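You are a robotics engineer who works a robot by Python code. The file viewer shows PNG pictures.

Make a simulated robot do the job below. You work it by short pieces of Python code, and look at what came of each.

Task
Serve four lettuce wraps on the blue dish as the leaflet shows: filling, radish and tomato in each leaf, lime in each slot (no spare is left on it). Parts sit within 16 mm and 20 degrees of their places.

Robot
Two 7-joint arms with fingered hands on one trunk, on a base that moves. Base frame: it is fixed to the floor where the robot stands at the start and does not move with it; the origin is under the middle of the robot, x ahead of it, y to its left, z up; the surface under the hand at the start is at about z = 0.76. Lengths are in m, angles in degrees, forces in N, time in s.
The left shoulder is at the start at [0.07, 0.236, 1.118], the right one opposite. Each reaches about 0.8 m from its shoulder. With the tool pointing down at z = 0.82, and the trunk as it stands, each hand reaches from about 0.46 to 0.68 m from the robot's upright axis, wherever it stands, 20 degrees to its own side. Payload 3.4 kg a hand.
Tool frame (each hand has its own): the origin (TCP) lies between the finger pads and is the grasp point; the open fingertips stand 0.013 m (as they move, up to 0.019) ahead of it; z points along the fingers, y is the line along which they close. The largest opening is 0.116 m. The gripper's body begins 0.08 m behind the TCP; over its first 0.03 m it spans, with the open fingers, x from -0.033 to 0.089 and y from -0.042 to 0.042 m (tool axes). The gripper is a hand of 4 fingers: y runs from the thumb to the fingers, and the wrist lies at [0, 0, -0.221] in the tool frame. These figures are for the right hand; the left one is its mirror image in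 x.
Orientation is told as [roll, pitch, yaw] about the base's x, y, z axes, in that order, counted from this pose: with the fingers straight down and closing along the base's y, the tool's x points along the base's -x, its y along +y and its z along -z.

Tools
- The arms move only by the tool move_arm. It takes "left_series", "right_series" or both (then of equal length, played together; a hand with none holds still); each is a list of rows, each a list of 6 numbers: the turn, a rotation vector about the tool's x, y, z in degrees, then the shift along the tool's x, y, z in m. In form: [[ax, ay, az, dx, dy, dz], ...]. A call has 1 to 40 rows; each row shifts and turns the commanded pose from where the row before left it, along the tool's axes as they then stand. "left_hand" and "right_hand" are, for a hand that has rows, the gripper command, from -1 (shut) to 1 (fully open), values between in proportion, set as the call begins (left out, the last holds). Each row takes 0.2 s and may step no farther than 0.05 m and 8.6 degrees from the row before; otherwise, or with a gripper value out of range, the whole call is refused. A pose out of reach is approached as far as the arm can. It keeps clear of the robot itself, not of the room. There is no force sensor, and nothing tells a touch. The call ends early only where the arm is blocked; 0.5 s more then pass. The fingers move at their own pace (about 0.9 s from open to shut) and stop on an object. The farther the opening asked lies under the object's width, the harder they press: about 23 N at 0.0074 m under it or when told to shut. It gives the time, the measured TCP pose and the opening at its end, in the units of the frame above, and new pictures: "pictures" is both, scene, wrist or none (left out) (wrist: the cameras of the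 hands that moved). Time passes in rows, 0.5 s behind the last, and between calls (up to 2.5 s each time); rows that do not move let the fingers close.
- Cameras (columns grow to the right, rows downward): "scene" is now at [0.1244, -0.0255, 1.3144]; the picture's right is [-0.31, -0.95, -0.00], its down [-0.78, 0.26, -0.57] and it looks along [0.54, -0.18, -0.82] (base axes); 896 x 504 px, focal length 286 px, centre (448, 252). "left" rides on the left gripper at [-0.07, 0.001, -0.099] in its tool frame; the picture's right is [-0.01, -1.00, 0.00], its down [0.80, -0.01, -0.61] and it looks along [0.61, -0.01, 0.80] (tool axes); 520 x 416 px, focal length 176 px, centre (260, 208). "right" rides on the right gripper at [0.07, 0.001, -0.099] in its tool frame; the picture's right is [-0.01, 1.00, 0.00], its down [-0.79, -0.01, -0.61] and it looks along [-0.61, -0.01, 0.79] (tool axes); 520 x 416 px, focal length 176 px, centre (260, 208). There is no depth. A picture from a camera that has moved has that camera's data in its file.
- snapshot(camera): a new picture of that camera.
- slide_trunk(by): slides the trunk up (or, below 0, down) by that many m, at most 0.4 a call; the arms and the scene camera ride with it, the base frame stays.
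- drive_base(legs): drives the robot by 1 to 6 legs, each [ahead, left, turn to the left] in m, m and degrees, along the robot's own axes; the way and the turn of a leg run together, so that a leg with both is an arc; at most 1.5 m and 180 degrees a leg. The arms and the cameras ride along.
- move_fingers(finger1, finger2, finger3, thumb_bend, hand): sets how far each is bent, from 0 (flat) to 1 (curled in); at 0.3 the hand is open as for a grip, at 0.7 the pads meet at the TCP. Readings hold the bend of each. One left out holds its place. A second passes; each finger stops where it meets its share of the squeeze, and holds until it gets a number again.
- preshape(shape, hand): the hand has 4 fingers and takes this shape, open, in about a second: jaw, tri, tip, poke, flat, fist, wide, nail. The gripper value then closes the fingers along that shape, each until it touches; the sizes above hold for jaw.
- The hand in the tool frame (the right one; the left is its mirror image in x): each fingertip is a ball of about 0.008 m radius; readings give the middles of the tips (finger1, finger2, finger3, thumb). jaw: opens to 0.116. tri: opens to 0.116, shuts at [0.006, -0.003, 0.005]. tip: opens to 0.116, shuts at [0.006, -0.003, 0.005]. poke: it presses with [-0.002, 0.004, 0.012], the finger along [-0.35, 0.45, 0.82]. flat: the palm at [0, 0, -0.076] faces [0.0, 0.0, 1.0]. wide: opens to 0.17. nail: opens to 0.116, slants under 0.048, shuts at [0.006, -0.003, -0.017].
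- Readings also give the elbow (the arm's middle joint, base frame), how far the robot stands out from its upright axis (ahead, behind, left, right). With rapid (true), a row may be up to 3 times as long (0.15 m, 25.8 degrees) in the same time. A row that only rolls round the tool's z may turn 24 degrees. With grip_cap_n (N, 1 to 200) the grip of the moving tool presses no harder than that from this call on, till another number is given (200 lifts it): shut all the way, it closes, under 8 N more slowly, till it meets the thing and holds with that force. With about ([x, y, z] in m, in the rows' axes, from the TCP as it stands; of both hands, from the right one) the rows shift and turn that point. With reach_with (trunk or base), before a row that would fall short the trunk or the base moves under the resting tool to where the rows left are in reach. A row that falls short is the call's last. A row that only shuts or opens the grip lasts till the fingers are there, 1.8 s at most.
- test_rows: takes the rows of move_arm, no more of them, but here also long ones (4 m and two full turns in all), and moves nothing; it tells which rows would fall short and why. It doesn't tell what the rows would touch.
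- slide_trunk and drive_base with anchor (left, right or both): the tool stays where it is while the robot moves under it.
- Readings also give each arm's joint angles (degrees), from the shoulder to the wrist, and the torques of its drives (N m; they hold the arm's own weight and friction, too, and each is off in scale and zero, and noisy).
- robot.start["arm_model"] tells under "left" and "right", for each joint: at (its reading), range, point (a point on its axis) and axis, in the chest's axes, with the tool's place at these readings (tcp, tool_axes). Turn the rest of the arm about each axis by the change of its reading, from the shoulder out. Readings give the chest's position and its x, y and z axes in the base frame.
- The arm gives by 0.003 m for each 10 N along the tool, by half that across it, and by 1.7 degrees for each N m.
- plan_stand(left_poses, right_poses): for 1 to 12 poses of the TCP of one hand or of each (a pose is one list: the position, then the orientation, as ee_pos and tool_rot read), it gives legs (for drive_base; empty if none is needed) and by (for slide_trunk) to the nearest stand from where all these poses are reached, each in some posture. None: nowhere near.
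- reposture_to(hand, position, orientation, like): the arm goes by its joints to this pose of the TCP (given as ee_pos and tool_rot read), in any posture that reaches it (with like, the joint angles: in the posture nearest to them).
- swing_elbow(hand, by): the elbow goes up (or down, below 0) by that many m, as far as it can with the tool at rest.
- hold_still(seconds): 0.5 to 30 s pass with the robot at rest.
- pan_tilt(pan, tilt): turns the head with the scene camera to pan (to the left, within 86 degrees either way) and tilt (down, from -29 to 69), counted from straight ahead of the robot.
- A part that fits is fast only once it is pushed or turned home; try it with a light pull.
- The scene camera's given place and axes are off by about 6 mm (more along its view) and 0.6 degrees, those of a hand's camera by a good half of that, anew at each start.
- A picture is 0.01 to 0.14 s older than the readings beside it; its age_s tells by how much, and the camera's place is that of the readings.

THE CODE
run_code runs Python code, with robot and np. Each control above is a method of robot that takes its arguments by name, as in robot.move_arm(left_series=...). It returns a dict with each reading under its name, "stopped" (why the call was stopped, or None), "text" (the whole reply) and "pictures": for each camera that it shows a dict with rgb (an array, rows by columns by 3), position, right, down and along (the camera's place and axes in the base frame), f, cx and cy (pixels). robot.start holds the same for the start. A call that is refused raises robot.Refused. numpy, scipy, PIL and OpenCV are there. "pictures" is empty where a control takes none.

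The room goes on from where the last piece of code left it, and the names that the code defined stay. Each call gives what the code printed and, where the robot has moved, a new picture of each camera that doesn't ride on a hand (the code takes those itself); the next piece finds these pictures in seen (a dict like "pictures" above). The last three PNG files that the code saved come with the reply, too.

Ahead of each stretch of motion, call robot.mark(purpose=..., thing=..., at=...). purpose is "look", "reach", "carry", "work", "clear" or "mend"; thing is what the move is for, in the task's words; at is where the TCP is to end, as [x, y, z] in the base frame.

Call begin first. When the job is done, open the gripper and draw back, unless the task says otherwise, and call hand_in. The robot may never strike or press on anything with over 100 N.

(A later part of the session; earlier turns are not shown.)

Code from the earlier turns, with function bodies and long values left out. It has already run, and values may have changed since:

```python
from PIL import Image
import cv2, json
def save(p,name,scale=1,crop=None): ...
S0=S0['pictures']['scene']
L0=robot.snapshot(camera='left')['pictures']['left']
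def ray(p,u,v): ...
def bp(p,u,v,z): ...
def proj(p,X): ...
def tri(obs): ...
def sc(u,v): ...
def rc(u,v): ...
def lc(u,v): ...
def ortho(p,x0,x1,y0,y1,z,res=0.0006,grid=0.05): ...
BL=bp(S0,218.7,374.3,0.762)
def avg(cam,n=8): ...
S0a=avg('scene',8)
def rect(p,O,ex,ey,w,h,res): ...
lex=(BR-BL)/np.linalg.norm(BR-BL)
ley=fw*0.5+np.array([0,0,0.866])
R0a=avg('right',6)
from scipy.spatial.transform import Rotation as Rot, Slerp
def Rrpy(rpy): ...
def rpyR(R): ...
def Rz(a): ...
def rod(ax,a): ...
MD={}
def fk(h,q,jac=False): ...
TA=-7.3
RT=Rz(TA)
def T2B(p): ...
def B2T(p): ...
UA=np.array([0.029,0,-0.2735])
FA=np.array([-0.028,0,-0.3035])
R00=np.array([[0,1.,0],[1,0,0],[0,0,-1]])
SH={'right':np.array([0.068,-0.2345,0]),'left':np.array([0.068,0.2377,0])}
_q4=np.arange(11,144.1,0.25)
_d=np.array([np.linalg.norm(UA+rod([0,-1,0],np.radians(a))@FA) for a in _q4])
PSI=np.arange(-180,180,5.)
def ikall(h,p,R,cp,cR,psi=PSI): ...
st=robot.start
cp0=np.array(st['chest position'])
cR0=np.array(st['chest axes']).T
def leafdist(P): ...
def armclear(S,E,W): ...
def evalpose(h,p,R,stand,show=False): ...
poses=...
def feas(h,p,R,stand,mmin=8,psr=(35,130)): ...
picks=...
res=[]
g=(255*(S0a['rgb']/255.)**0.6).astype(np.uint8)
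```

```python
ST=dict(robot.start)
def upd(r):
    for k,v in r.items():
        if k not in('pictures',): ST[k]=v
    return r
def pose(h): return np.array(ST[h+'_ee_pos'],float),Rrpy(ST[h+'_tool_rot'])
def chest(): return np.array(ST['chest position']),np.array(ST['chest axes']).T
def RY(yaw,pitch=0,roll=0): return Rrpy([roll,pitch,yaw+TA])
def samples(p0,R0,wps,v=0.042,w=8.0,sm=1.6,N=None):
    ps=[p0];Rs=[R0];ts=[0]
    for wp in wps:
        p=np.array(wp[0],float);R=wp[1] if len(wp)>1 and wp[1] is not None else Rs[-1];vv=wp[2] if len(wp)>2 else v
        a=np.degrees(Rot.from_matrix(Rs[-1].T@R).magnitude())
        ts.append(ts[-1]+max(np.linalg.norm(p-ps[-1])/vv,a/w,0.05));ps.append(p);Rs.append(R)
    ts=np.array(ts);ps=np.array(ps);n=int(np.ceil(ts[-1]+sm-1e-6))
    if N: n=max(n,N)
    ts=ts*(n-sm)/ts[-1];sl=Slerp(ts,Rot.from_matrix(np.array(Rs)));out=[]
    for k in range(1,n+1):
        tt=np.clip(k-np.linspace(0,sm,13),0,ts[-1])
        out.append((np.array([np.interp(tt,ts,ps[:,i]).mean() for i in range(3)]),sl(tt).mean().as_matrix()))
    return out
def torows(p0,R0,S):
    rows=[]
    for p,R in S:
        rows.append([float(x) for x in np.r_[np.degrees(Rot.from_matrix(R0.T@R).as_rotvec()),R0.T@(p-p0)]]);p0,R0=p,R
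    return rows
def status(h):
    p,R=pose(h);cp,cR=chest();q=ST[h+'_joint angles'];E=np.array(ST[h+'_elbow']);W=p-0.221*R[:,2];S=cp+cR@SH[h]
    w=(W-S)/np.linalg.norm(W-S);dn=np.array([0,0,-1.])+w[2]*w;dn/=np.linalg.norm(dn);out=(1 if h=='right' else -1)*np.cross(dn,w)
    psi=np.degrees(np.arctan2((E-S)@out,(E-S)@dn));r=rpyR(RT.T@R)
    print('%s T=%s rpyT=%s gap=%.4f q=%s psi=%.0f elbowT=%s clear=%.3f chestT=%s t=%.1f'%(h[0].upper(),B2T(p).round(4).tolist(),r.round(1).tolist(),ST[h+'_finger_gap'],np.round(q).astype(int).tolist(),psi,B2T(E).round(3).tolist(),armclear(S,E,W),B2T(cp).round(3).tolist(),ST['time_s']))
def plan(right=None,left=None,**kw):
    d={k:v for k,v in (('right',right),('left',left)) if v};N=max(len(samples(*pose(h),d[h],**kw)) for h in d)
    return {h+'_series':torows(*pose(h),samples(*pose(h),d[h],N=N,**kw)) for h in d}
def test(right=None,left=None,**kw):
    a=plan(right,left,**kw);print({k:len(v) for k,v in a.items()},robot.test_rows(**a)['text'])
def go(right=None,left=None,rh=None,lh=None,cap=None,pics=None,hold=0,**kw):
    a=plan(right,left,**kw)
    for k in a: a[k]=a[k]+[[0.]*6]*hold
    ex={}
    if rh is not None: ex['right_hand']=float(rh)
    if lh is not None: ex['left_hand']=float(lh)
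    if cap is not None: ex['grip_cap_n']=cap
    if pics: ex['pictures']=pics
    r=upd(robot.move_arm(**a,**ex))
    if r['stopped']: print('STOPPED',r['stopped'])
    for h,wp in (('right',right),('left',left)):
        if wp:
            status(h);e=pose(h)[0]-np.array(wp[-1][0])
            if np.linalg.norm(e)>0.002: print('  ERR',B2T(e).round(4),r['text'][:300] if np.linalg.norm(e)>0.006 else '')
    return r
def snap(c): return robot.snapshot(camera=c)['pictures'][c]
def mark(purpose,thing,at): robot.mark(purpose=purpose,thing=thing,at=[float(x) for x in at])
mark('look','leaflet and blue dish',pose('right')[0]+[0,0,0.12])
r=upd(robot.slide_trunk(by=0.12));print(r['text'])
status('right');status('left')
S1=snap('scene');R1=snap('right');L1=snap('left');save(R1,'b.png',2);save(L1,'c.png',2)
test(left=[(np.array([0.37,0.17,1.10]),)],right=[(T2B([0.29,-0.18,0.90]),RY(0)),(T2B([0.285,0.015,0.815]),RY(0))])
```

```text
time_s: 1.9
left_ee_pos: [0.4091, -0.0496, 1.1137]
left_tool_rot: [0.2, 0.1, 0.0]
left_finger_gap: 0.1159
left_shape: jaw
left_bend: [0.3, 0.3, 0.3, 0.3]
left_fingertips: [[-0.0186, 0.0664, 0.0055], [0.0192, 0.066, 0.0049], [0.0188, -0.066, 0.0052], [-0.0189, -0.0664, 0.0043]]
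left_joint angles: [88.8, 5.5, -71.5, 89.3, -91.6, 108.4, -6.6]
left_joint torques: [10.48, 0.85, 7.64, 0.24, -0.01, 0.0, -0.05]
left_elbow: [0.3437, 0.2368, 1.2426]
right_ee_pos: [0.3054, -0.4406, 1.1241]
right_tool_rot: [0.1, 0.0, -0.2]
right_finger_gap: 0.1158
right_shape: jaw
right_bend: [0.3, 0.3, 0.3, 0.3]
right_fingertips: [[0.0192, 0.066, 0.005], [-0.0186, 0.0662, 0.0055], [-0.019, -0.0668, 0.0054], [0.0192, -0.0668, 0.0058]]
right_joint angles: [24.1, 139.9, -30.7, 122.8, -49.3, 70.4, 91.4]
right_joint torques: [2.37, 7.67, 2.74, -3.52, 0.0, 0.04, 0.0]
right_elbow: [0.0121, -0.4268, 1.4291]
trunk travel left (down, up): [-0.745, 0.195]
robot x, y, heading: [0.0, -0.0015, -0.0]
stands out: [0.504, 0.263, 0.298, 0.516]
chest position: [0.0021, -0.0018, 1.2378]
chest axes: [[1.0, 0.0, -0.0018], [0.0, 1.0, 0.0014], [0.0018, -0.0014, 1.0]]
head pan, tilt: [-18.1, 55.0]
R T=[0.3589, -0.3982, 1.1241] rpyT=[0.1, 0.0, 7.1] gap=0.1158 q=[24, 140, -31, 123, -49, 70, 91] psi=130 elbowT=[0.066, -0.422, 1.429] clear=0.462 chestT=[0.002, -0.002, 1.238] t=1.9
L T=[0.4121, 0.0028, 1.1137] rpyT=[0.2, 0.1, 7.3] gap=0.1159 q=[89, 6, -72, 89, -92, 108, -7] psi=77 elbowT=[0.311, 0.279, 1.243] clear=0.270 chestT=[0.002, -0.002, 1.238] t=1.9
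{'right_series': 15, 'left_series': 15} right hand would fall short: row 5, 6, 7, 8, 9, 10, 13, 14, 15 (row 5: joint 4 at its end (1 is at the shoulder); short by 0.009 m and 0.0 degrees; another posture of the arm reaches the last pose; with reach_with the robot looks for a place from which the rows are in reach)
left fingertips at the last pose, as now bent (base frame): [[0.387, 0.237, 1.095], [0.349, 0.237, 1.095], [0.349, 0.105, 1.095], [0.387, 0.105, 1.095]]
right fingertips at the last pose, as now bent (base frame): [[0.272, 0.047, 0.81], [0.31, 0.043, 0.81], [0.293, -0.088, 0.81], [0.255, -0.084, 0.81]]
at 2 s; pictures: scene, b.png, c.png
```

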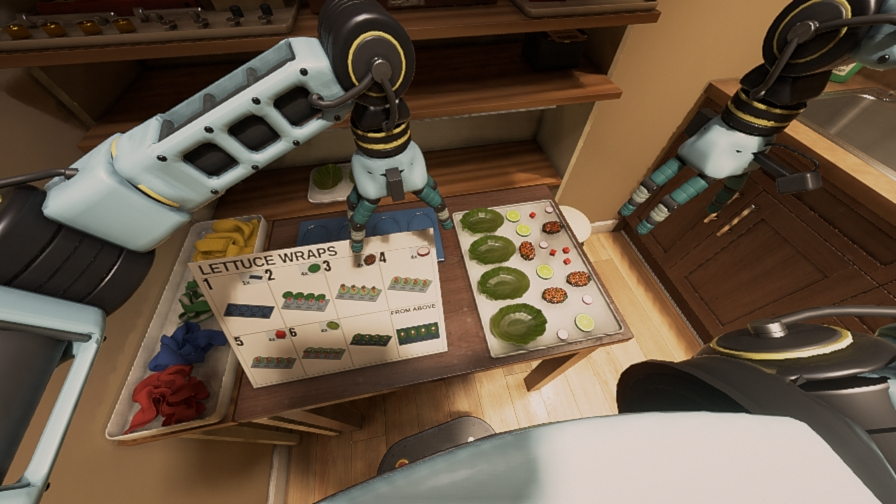

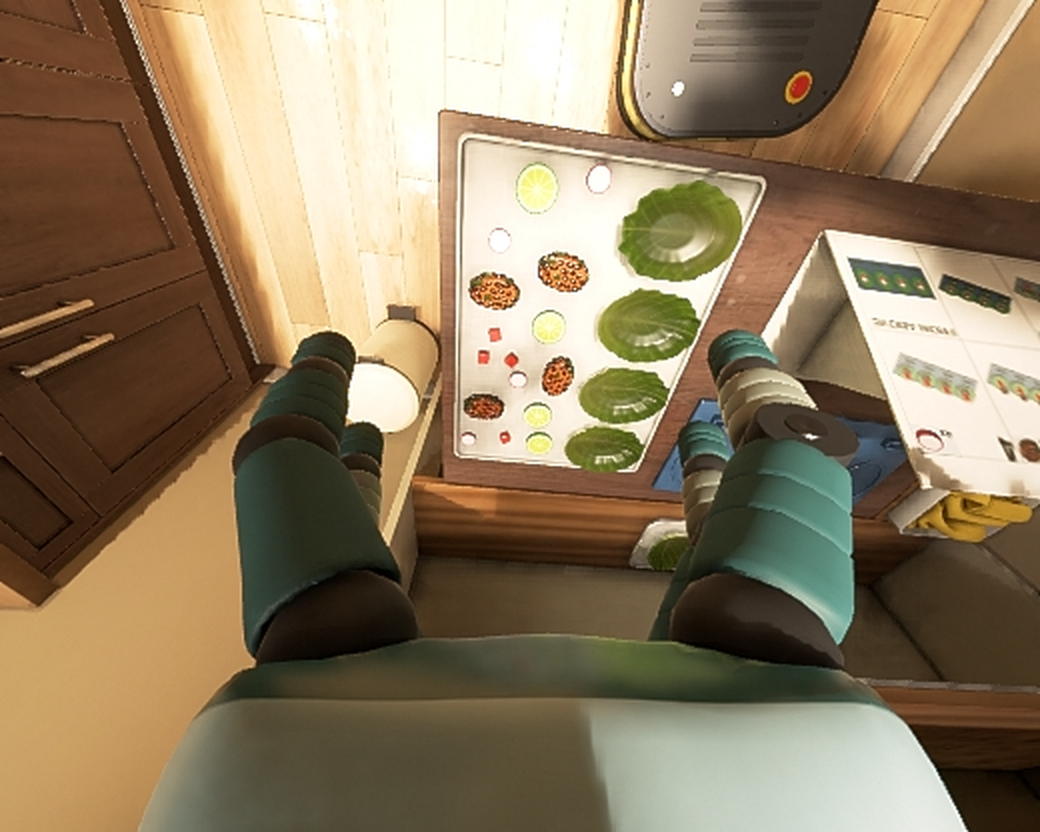

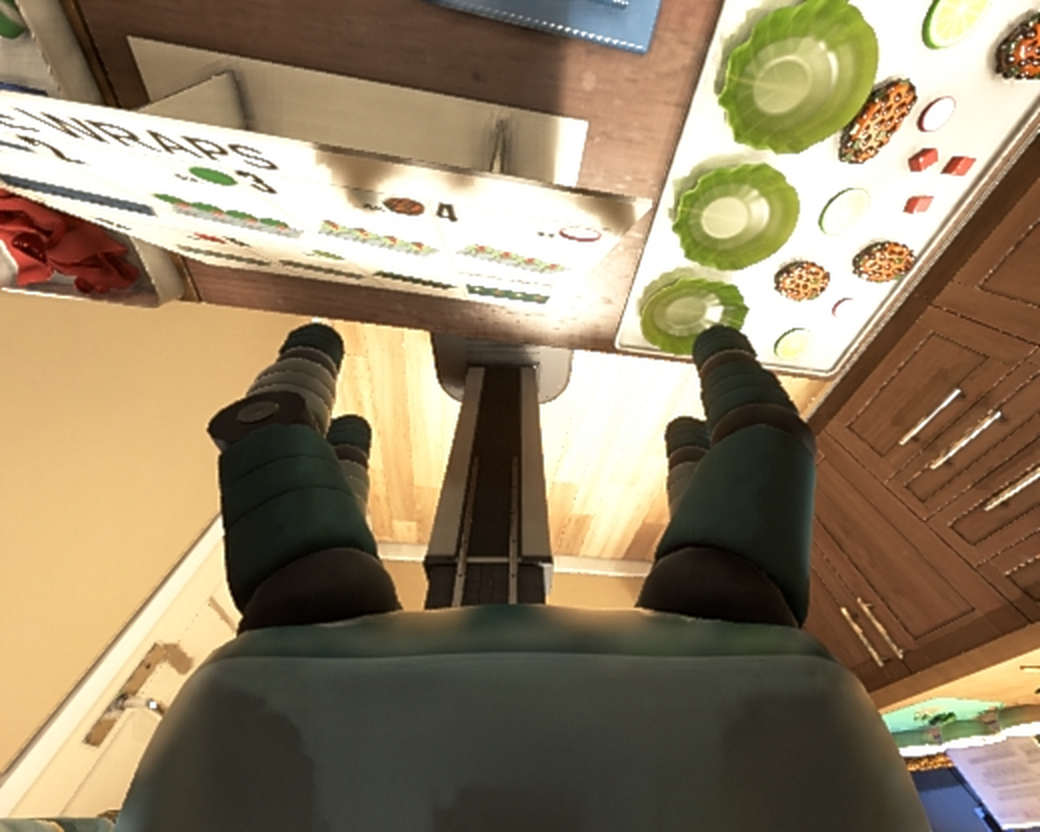

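```python
def triT(obs):
    X,e=tri(obs);return B2T(X).round(4),e
print('shelf2 corner',triT([(S0,1305/2,60/2),(S1,622,91)]))
print('leaflet TR',triT([(S1,434,228),(L1,652/2,200/2),(L0,835/2,270/2)]))
print('leaflet TL',B2T(bp(S1,188,263,1.02)))
print('dish NR',triT([(S1,443,261),(L1,646/2,52/2),(R1,701/2,400/2),(L0,700/2,13/2)]))
print('dish FR',triT([(S1,440.5,207),(R1,653/2,488/2)]))
print('column',bp(L1,470/2,366/2,0.23),bp(L1,535/2,366/2,0.23))
def orthoT(p,x0,x1,y0,y1,z,res=0.0005,grid=0.05):
    q=dict(p)
    for k in('position','right','down','along'): q[k]=B2T(p[k])
    return ortho(q,x0,x1,y0,y1,z,res,grid)
S1a=avg('scene',6)
Image.fromarray(orthoT(S1a,0.5,0.9,-0.2,0.45,0.766,0.0005)).save('a.png')
Image.fromarray(np.hstack([orthoT(p,0.26,0.78,-0.32,-0.12,0.79,0.0005) for p in (S0a,R0a,R1,L1)])).save('b.png')
Image.fromarray(np.hstack([orthoT(p,0.26,0.78,-0.5,-0.28,0.766,0.0005) for p in (S0a,R0a,R1,L1)])).save('c.png')
```

```text
shelf2 corner (array([ 0.7372, -0.5468,  1.0961]), [[-0.5, -0.1], [0.5, 0.1]])
leaflet TR (array([ 0.4699, -0.0492,  1.0208]), [[0.6, -0.5], [-0.9, 0.0], [-2.4, 0.6]])
leaflet TL [0.47227357 0.38008166 1.02      ]
dish NR (array([ 0.5627, -0.0848,  0.7663]), [[2.3, -2.0], [-1.5, -0.3], [0.9, -1.5], [-2.1, -1.7]])
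dish FR (array([ 0.7499, -0.1042,  0.7854]), [[-0.1, -1.5], [0.2, -1.3]])
column [-0.07623094  0.10929609  0.23      ] [-0.07393178 -0.09755044  0.23      ]
at 2 s; pictures: a.png, b.png, c.png
```

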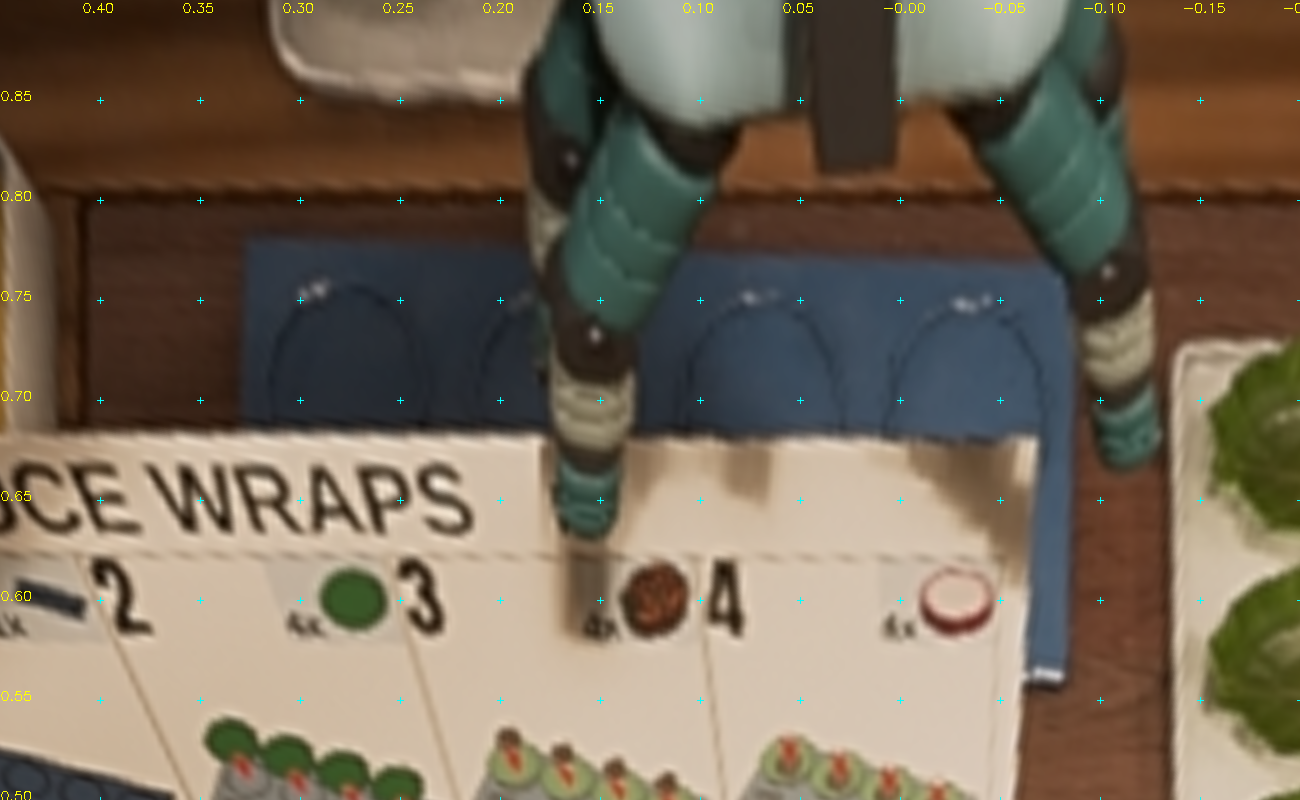

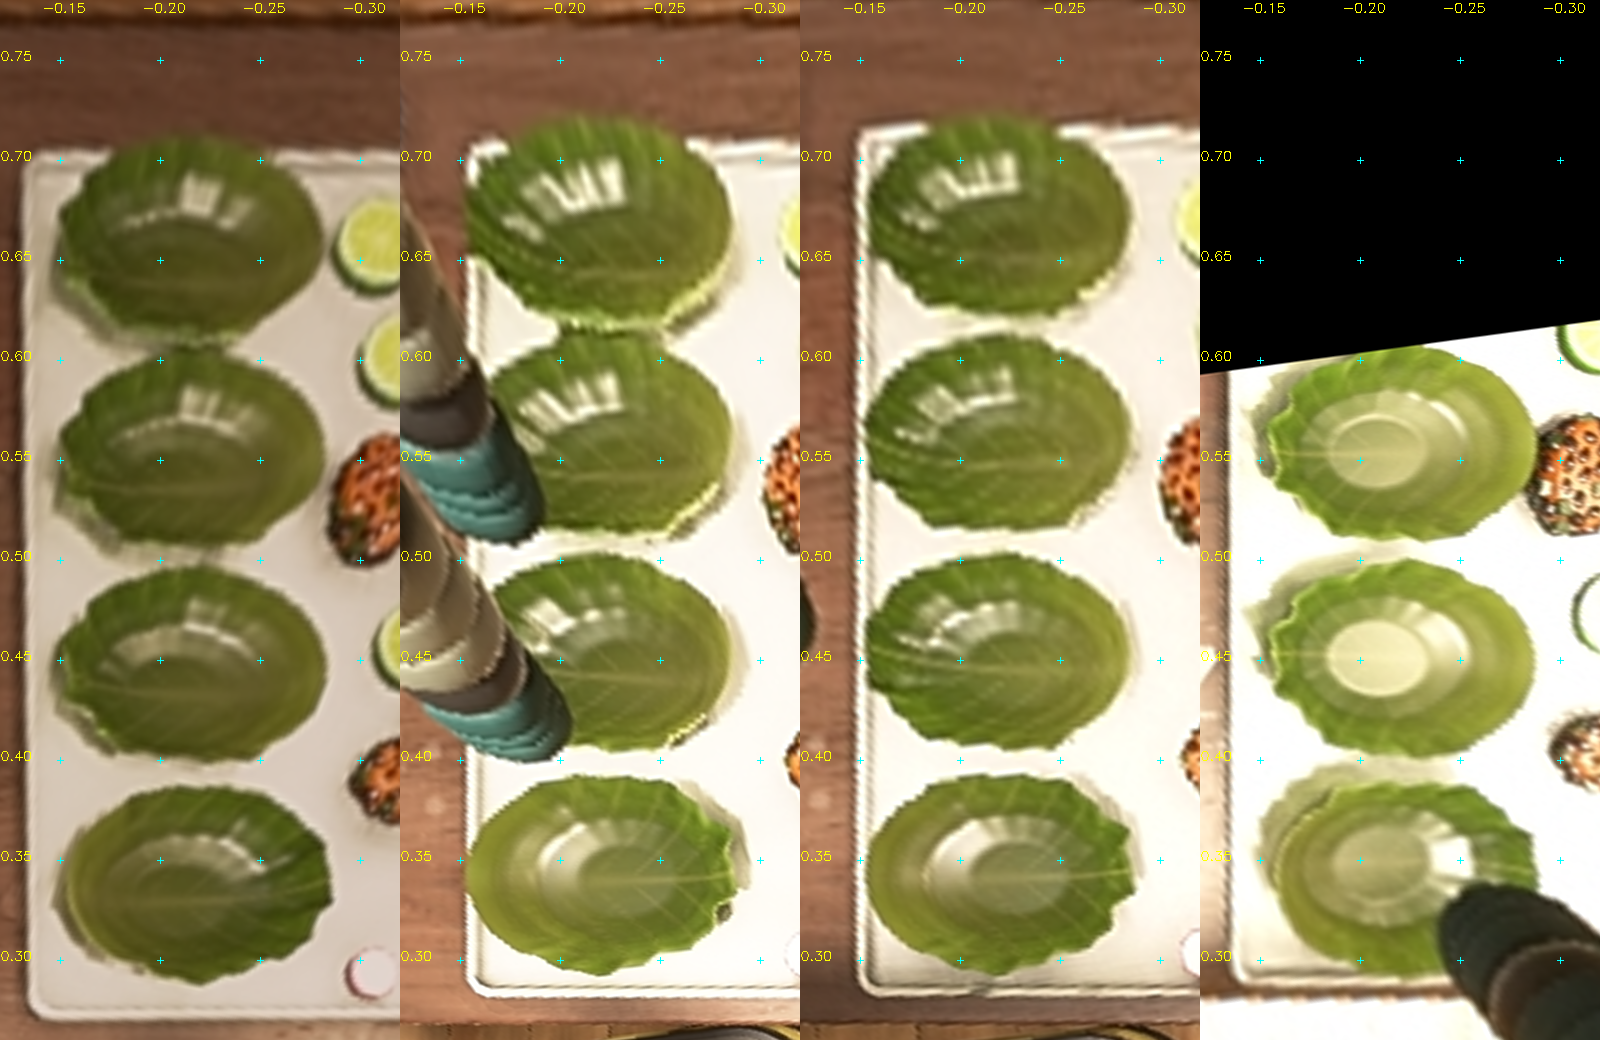

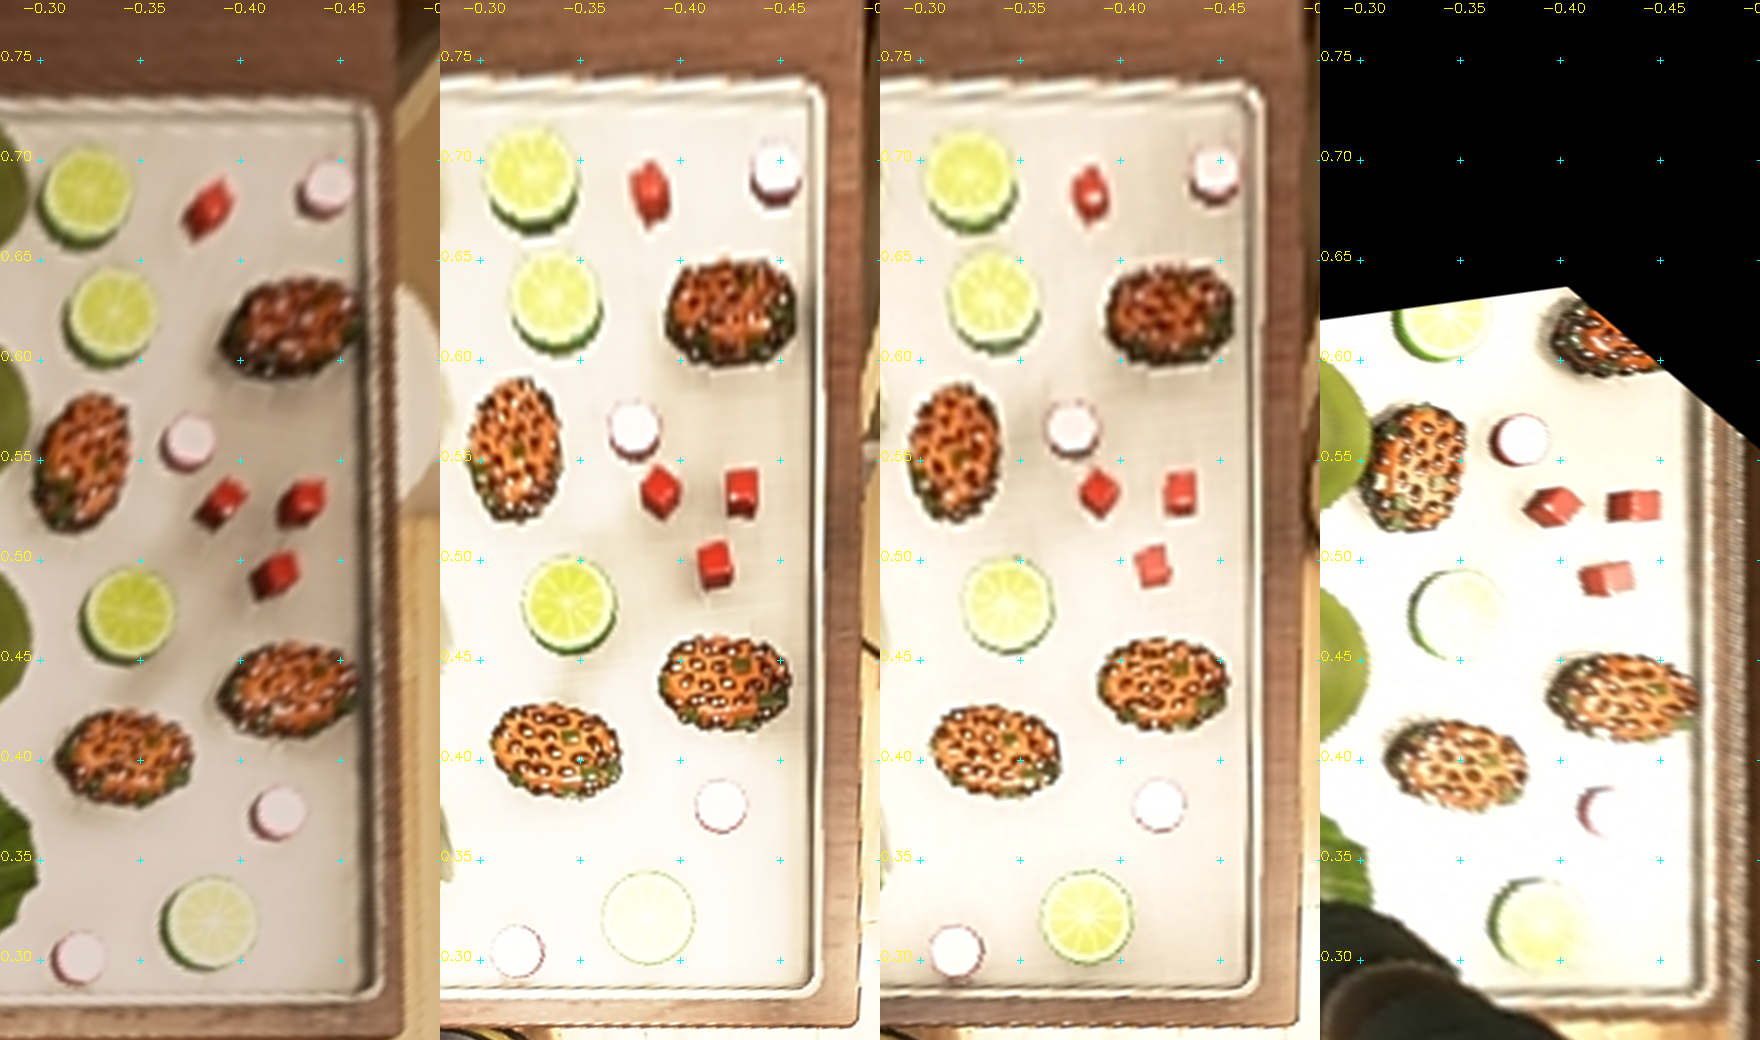

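```python
def gam(p,g=0.6):
    q=dict(p);q['rgb']=(255*(p['rgb']/255.)**g).astype(np.uint8);return q
def crop(p,box,s,ticks=10):
    im=np.array(Image.fromarray(p['rgb']).crop(box).resize(((box[2]-box[0])*s,(box[3]-box[1])*s),Image.BICUBIC))
    if ticks:
        for u in range(-(-box[0]//ticks)*ticks,box[2],ticks):
            cv2.line(im,((u-box[0])*s,0),((u-box[0])*s,6),(255,255,0),1);cv2.putText(im,str(u),((u-box[0])*s-12,18),0,0.4,(255,255,0),1)
        for v in range(-(-box[1]//ticks)*ticks,box[3],ticks):
            cv2.line(im,(0,(v-box[1])*s),(6,(v-box[1])*s),(255,255,0),1);cv2.putText(im,str(v),(8,(v-box[1])*s+4),0,0.4,(255,255,0),1)
    return im
Image.fromarray(np.hstack([crop(gam(S0a),(560,0,680,180),6),crop(gam(S1a),(540,0,680,180),6)])).save('a.png')
Image.fromarray(crop(gam(R1),(400,260,520,416),6)).save('b.png')
```

```text
at 2 s; pictures: a.png, b.png
```

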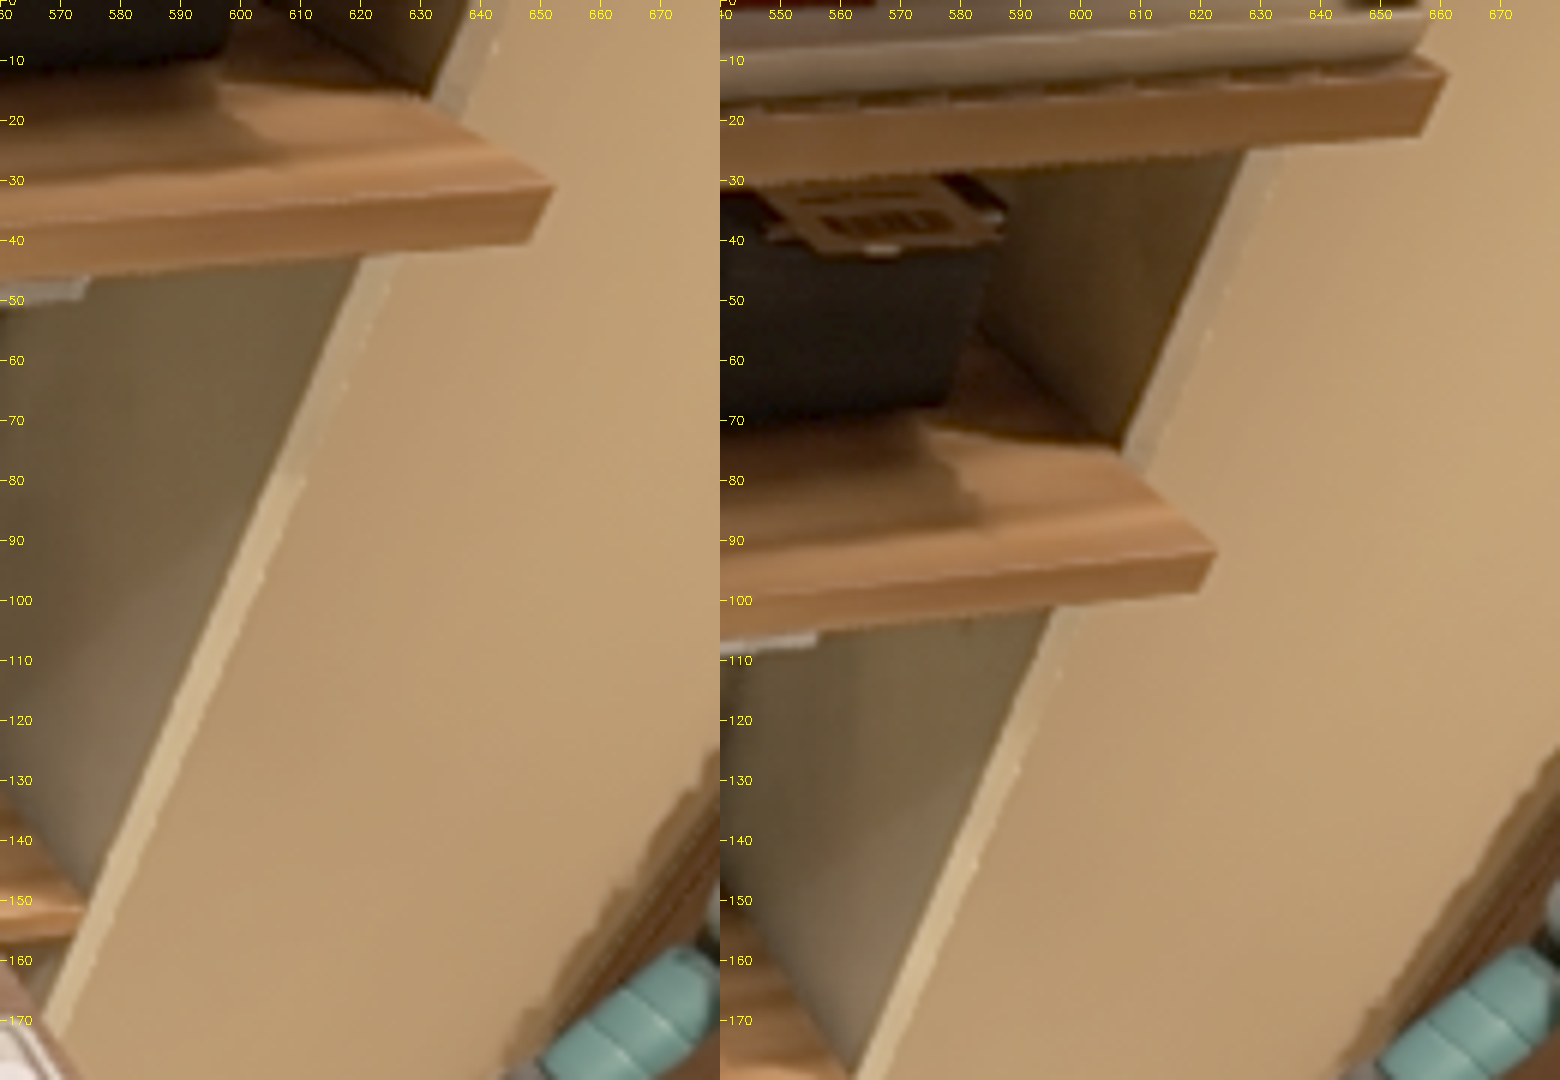

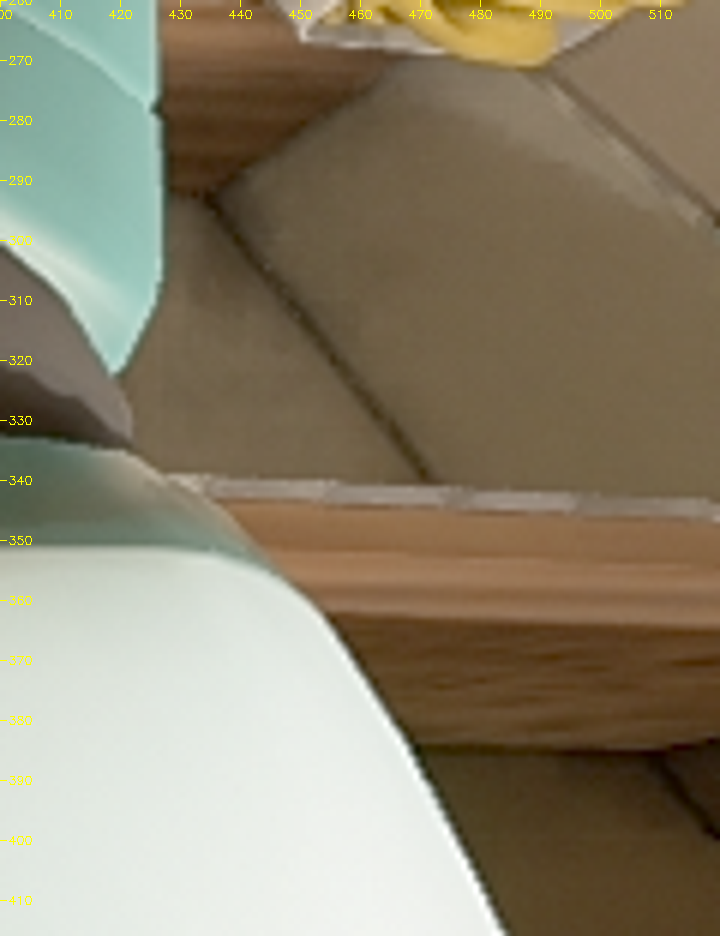

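```python
print(triT([(S0,652.5,31),(S1,623,92)]),triT([(S0,648,40.3),(S1,619.7,98.5)]),triT([(S0,632,16),(S1,607,75)]))
def linexz(obs):
    A=np.zeros((2,2));b=np.zeros(2)
    for p,u,v in obs:
        d=B2T(ray(p,u,v))[[0,2]];d/=np.linalg.norm(d);M=np.eye(2)-np.outer(d,d);A+=M;b+=M@B2T(p['position'])[[0,2]]
    return np.linalg.solve(A,b).round(3)
print(linexz([(S0,652.5,31),(R1,500,354)]),linexz([(S1,623,92),(R1,500,354)]),linexz([(S1,619.7,98.5),(R1,500,345.5)]))
for (u,v) in ((661.5,12),(656.5,22.5)):
    d=B2T(ray(S1,u,v));c=B2T(S1['position']);print(c+d*(-0.55-c[1])/d[1])
Image.fromarray(crop(gam(S1a),(0,0,330,220),5,20)).save('a.png')
Image.fromarray(crop(gam(S0a),(0,0,330,220),5,20)).save('b.png')
```

```text
(array([ 0.7361, -0.5483,  1.0945]), [[0.1, 0.0], [-0.0, -0.0]]) (array([ 0.7398, -0.5514,  1.0771]), [[-0.0, 0.0], [0.1, 0.0]]) (array([ 0.8213, -0.5532,  1.0953]), [[-0.1, -0.0], [0.1, 0.0]])
[0.637 1.13 ] [0.703 1.113] [0.707 1.096]
[ 0.73879737 -0.55        1.24424058]
[ 0.73856311 -0.55        1.22767201]
at 2 s; pictures: a.png, b.png
```

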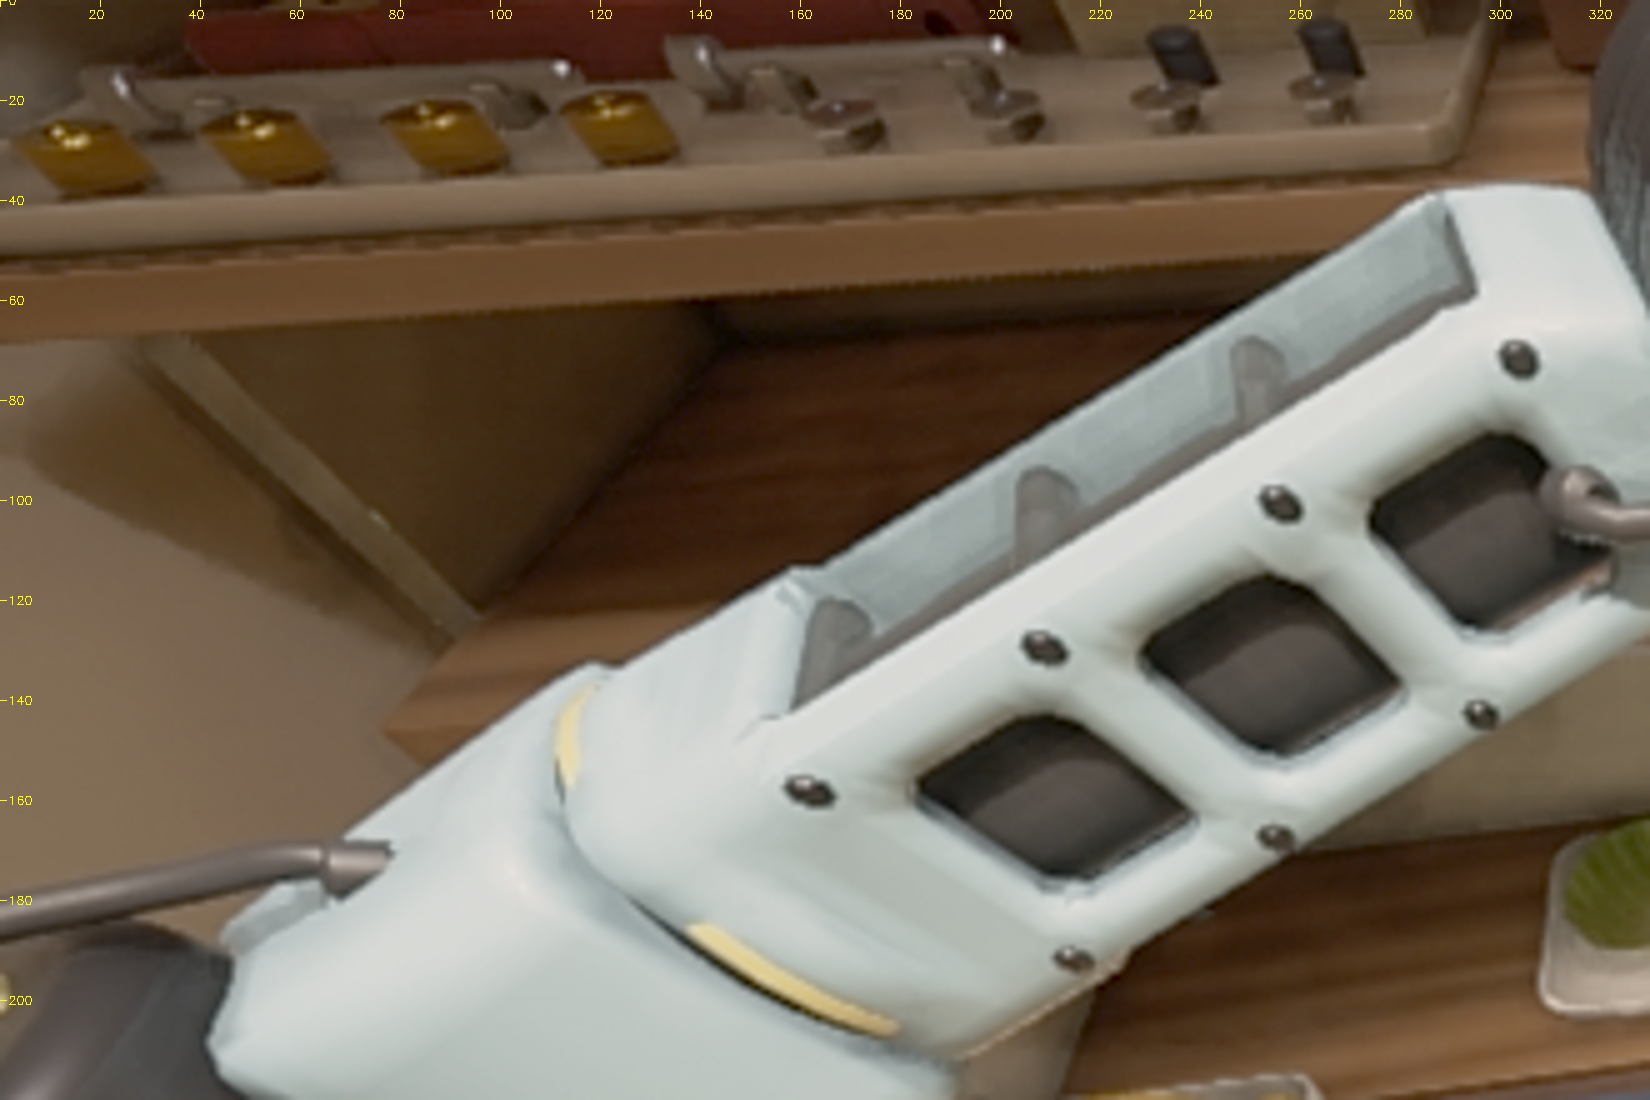

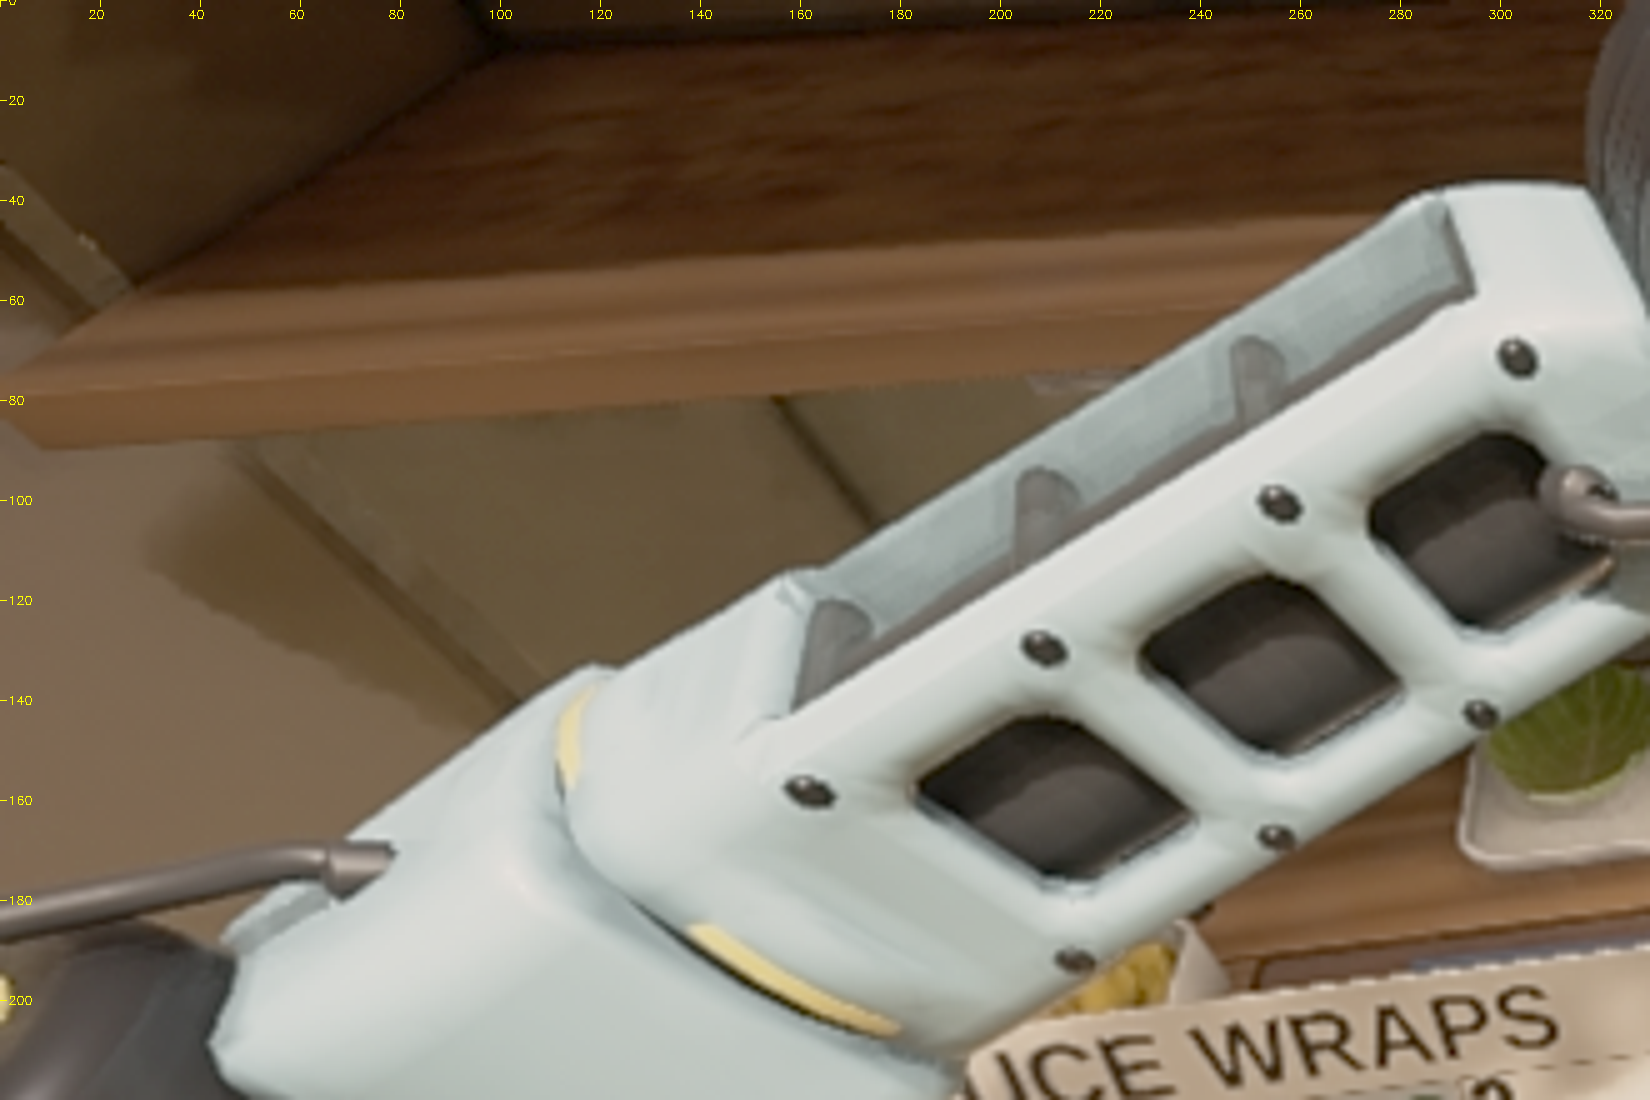

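```python
def showik(h,p,R,cp=None,cR=None,step=15,mmin=0):
    if cp is None: cp,cR=chest()
    r=ikall(h,p,R,cp,cR,np.arange(-60,181,float(step)))
    if r is None: print('out of reach');return
    Q,mg,E,PS=r;S=cp+cR@SH[h];W=p-0.221*R[:,2]
    for i in np.where((mg>mmin)&(Q[:,5]>0))[0]: print('  psi',PS[i],Q[i].round().astype(int).tolist(),'mg %.0f'%mg[i],B2T(E[i]).round(2),'cl %.3f'%armclear(S,E[i],W))
showik('right',T2B([0.285,0.015,0.815]),RY(0))
print()
showik('right',T2B([0.285,-0.02,0.815]),RY(15))
print()
showik('right',T2B([0.341,-0.219,0.79]),RY(0))
for yy,yaw in ((0.015,0),(-0.02,10),(-0.05,20)):
    test(right=[(T2B([0.32,-0.27,0.90]),RY(0)),(T2B([0.285,-0.15,0.83]),RY(0)),(T2B([0.285,yy,0.815]),RY(yaw))])
```

```text
psi -30.0 [-19, -17, -32, 114, 154, 104, 118] mg 6 [ 0.03 -0.14  0.99] cl 0.164
  psi 30.0 [18, 19, -64, 114, -155, 104, 166] mg 6 [ 0.2  -0.27  0.99] cl 0.164
  psi 75.0 [60, 23, -102, 114, -125, 81, -166] mg 6 [ 0.33 -0.28  1.1 ] cl 0.163
  psi 90.0 [73, 19, -114, 114, -118, 71, -160] mg 12 [ 0.36 -0.26  1.15] cl 0.164
  psi 105.0 [85, 13, -125, 114, -111, 60, -155] mg 17 [ 0.37 -0.23  1.2 ] cl 0.164
  psi 120.0 [95, 4, -134, 114, -105, 48, -150] mg 13 [ 0.37 -0.19  1.24] cl 0.164
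  psi 135.0 [104, -5, -141, 114, -98, 37, -147] mg 6 [ 0.36 -0.15  1.28] cl 0.164

  psi -30.0 [-23, -16, -28, 119, 155, 104, 98] mg 7 [ 0.01 -0.15  0.99] cl 0.164
  psi 30.0 [14, 24, -59, 119, -156, 104, 148] mg 8 [ 0.19 -0.3   0.99] cl 0.164
  psi 45.0 [27, 30, -72, 119, -145, 98, 159] mg 13 [ 0.24 -0.32  1.02] cl 0.164
  psi 60.0 [43, 32, -87, 119, -136, 90, 168] mg 4 [ 0.28 -0.32  1.06] cl 0.164
  psi 105.0 [86, 20, -127, 119, -115, 60, -170] mg 2 [ 0.37 -0.26  1.2 ] cl 0.164
  psi 120.0 [96, 11, -136, 119, -110, 48, -164] mg 8 [ 0.37 -0.22  1.25] cl 0.164
  psi 135.0 [105, 1, -144, 119, -105, 36, -159] mg 3 [ 0.37 -0.18  1.28] cl 0.164

  psi 30.0 [-18, 25, -7, 122, -158, 98, 116] mg 6 [ 0.06 -0.34  0.99] cl 0.201
  psi 45.0 [-15, 39, -15, 122, -149, 93, 128] mg 15 [ 0.09 -0.39  1.02] cl 0.201
  psi 60.0 [-8, 52, -26, 122, -141, 86, 138] mg 22 [ 0.13 -0.43  1.06] cl 0.201
  psi 75.0 [6, 63, -45, 122, -134, 77, 147] mg 22 [ 0.17 -0.45  1.1 ] cl 0.201
  psi 90.0 [36, 69, -79, 122, -128, 68, 156] mg 16 [ 0.21 -0.46  1.14] cl 0.201
  psi 105.0 [74, 67, -119, 122, -123, 58, 164] mg 8 [ 0.25 -0.45  1.19] cl 0.201
{'right_series': 16} every row is in reach
right fingertips at the last pose, as now bent (base frame): [[0.272, 0.047, 0.81], [0.31, 0.042, 0.81], [0.293, -0.089, 0.81], [0.255, -0.084, 0.81]]
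{'right_series': 15} every row is in reach
right fingertips at the last pose, as now bent (base frame): [[0.256, 0.01, 0.81], [0.294, 0.011, 0.81], [0.3, -0.12, 0.81], [0.262, -0.122, 0.81]]
{'right_series': 14} every row is in reach
right fingertips at the last pose, as now bent (base frame): [[0.241, -0.025, 0.81], [0.278, -0.017, 0.81], [0.307, -0.145, 0.81], [0.27, -0.154, 0.81]]
at 2 s; pictures: scene
```

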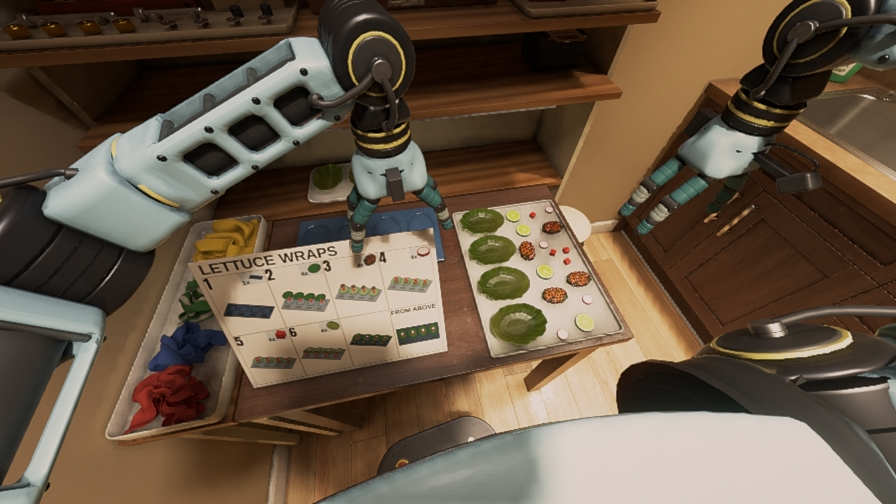

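```python
P=T2B([0.285,0.005,0.82])
mark('look','leaflet',P)
r=go(left=[(np.array([0.37,0.15,1.10]),)],right=[(T2B([0.32,-0.27,0.90]),RY(3)),(T2B([0.285,-0.15,0.835]),RY(3)),(P,RY(3))])
R2=avg('right',6);save(R2,'a.png',2)
Image.fromarray(rect(R2,BL+0.21*lex+0.02*ley,lex,ley,0.21,0.08,0.00012)).save('b.png')
Image.fromarray(rect(R2,BL+0.305*lex+0.03*ley,lex,ley,0.11,0.06,0.00007)).save('c.png')
```

```text
R T=[0.2815, 0.0066, 0.8199] rpyT=[-0.2, 0.0, 3.2] gap=0.1158 q=[22, 22, -67, 117, -151, 103, 167] psi=35 elbowT=[0.217, -0.289, 0.998] clear=0.170 chestT=[0.003, 0.002, 1.238] t=6.9
  ERR [-0.0035  0.0016 -0.0001] 
L T=[0.3456, 0.197, 1.1004] rpyT=[0.2, 0.1, 7.3] gap=0.1159 q=[91, 50, -75, 125, -80, 103, -14] psi=85 elbowT=[0.21, 0.461, 1.251] clear=0.321 chestT=[0.003, 0.002, 1.238] t=6.9
  ERR [-0.0024  0.0012  0.0004]
at 7 s; pictures: scene, a.png, b.png, c.png
```

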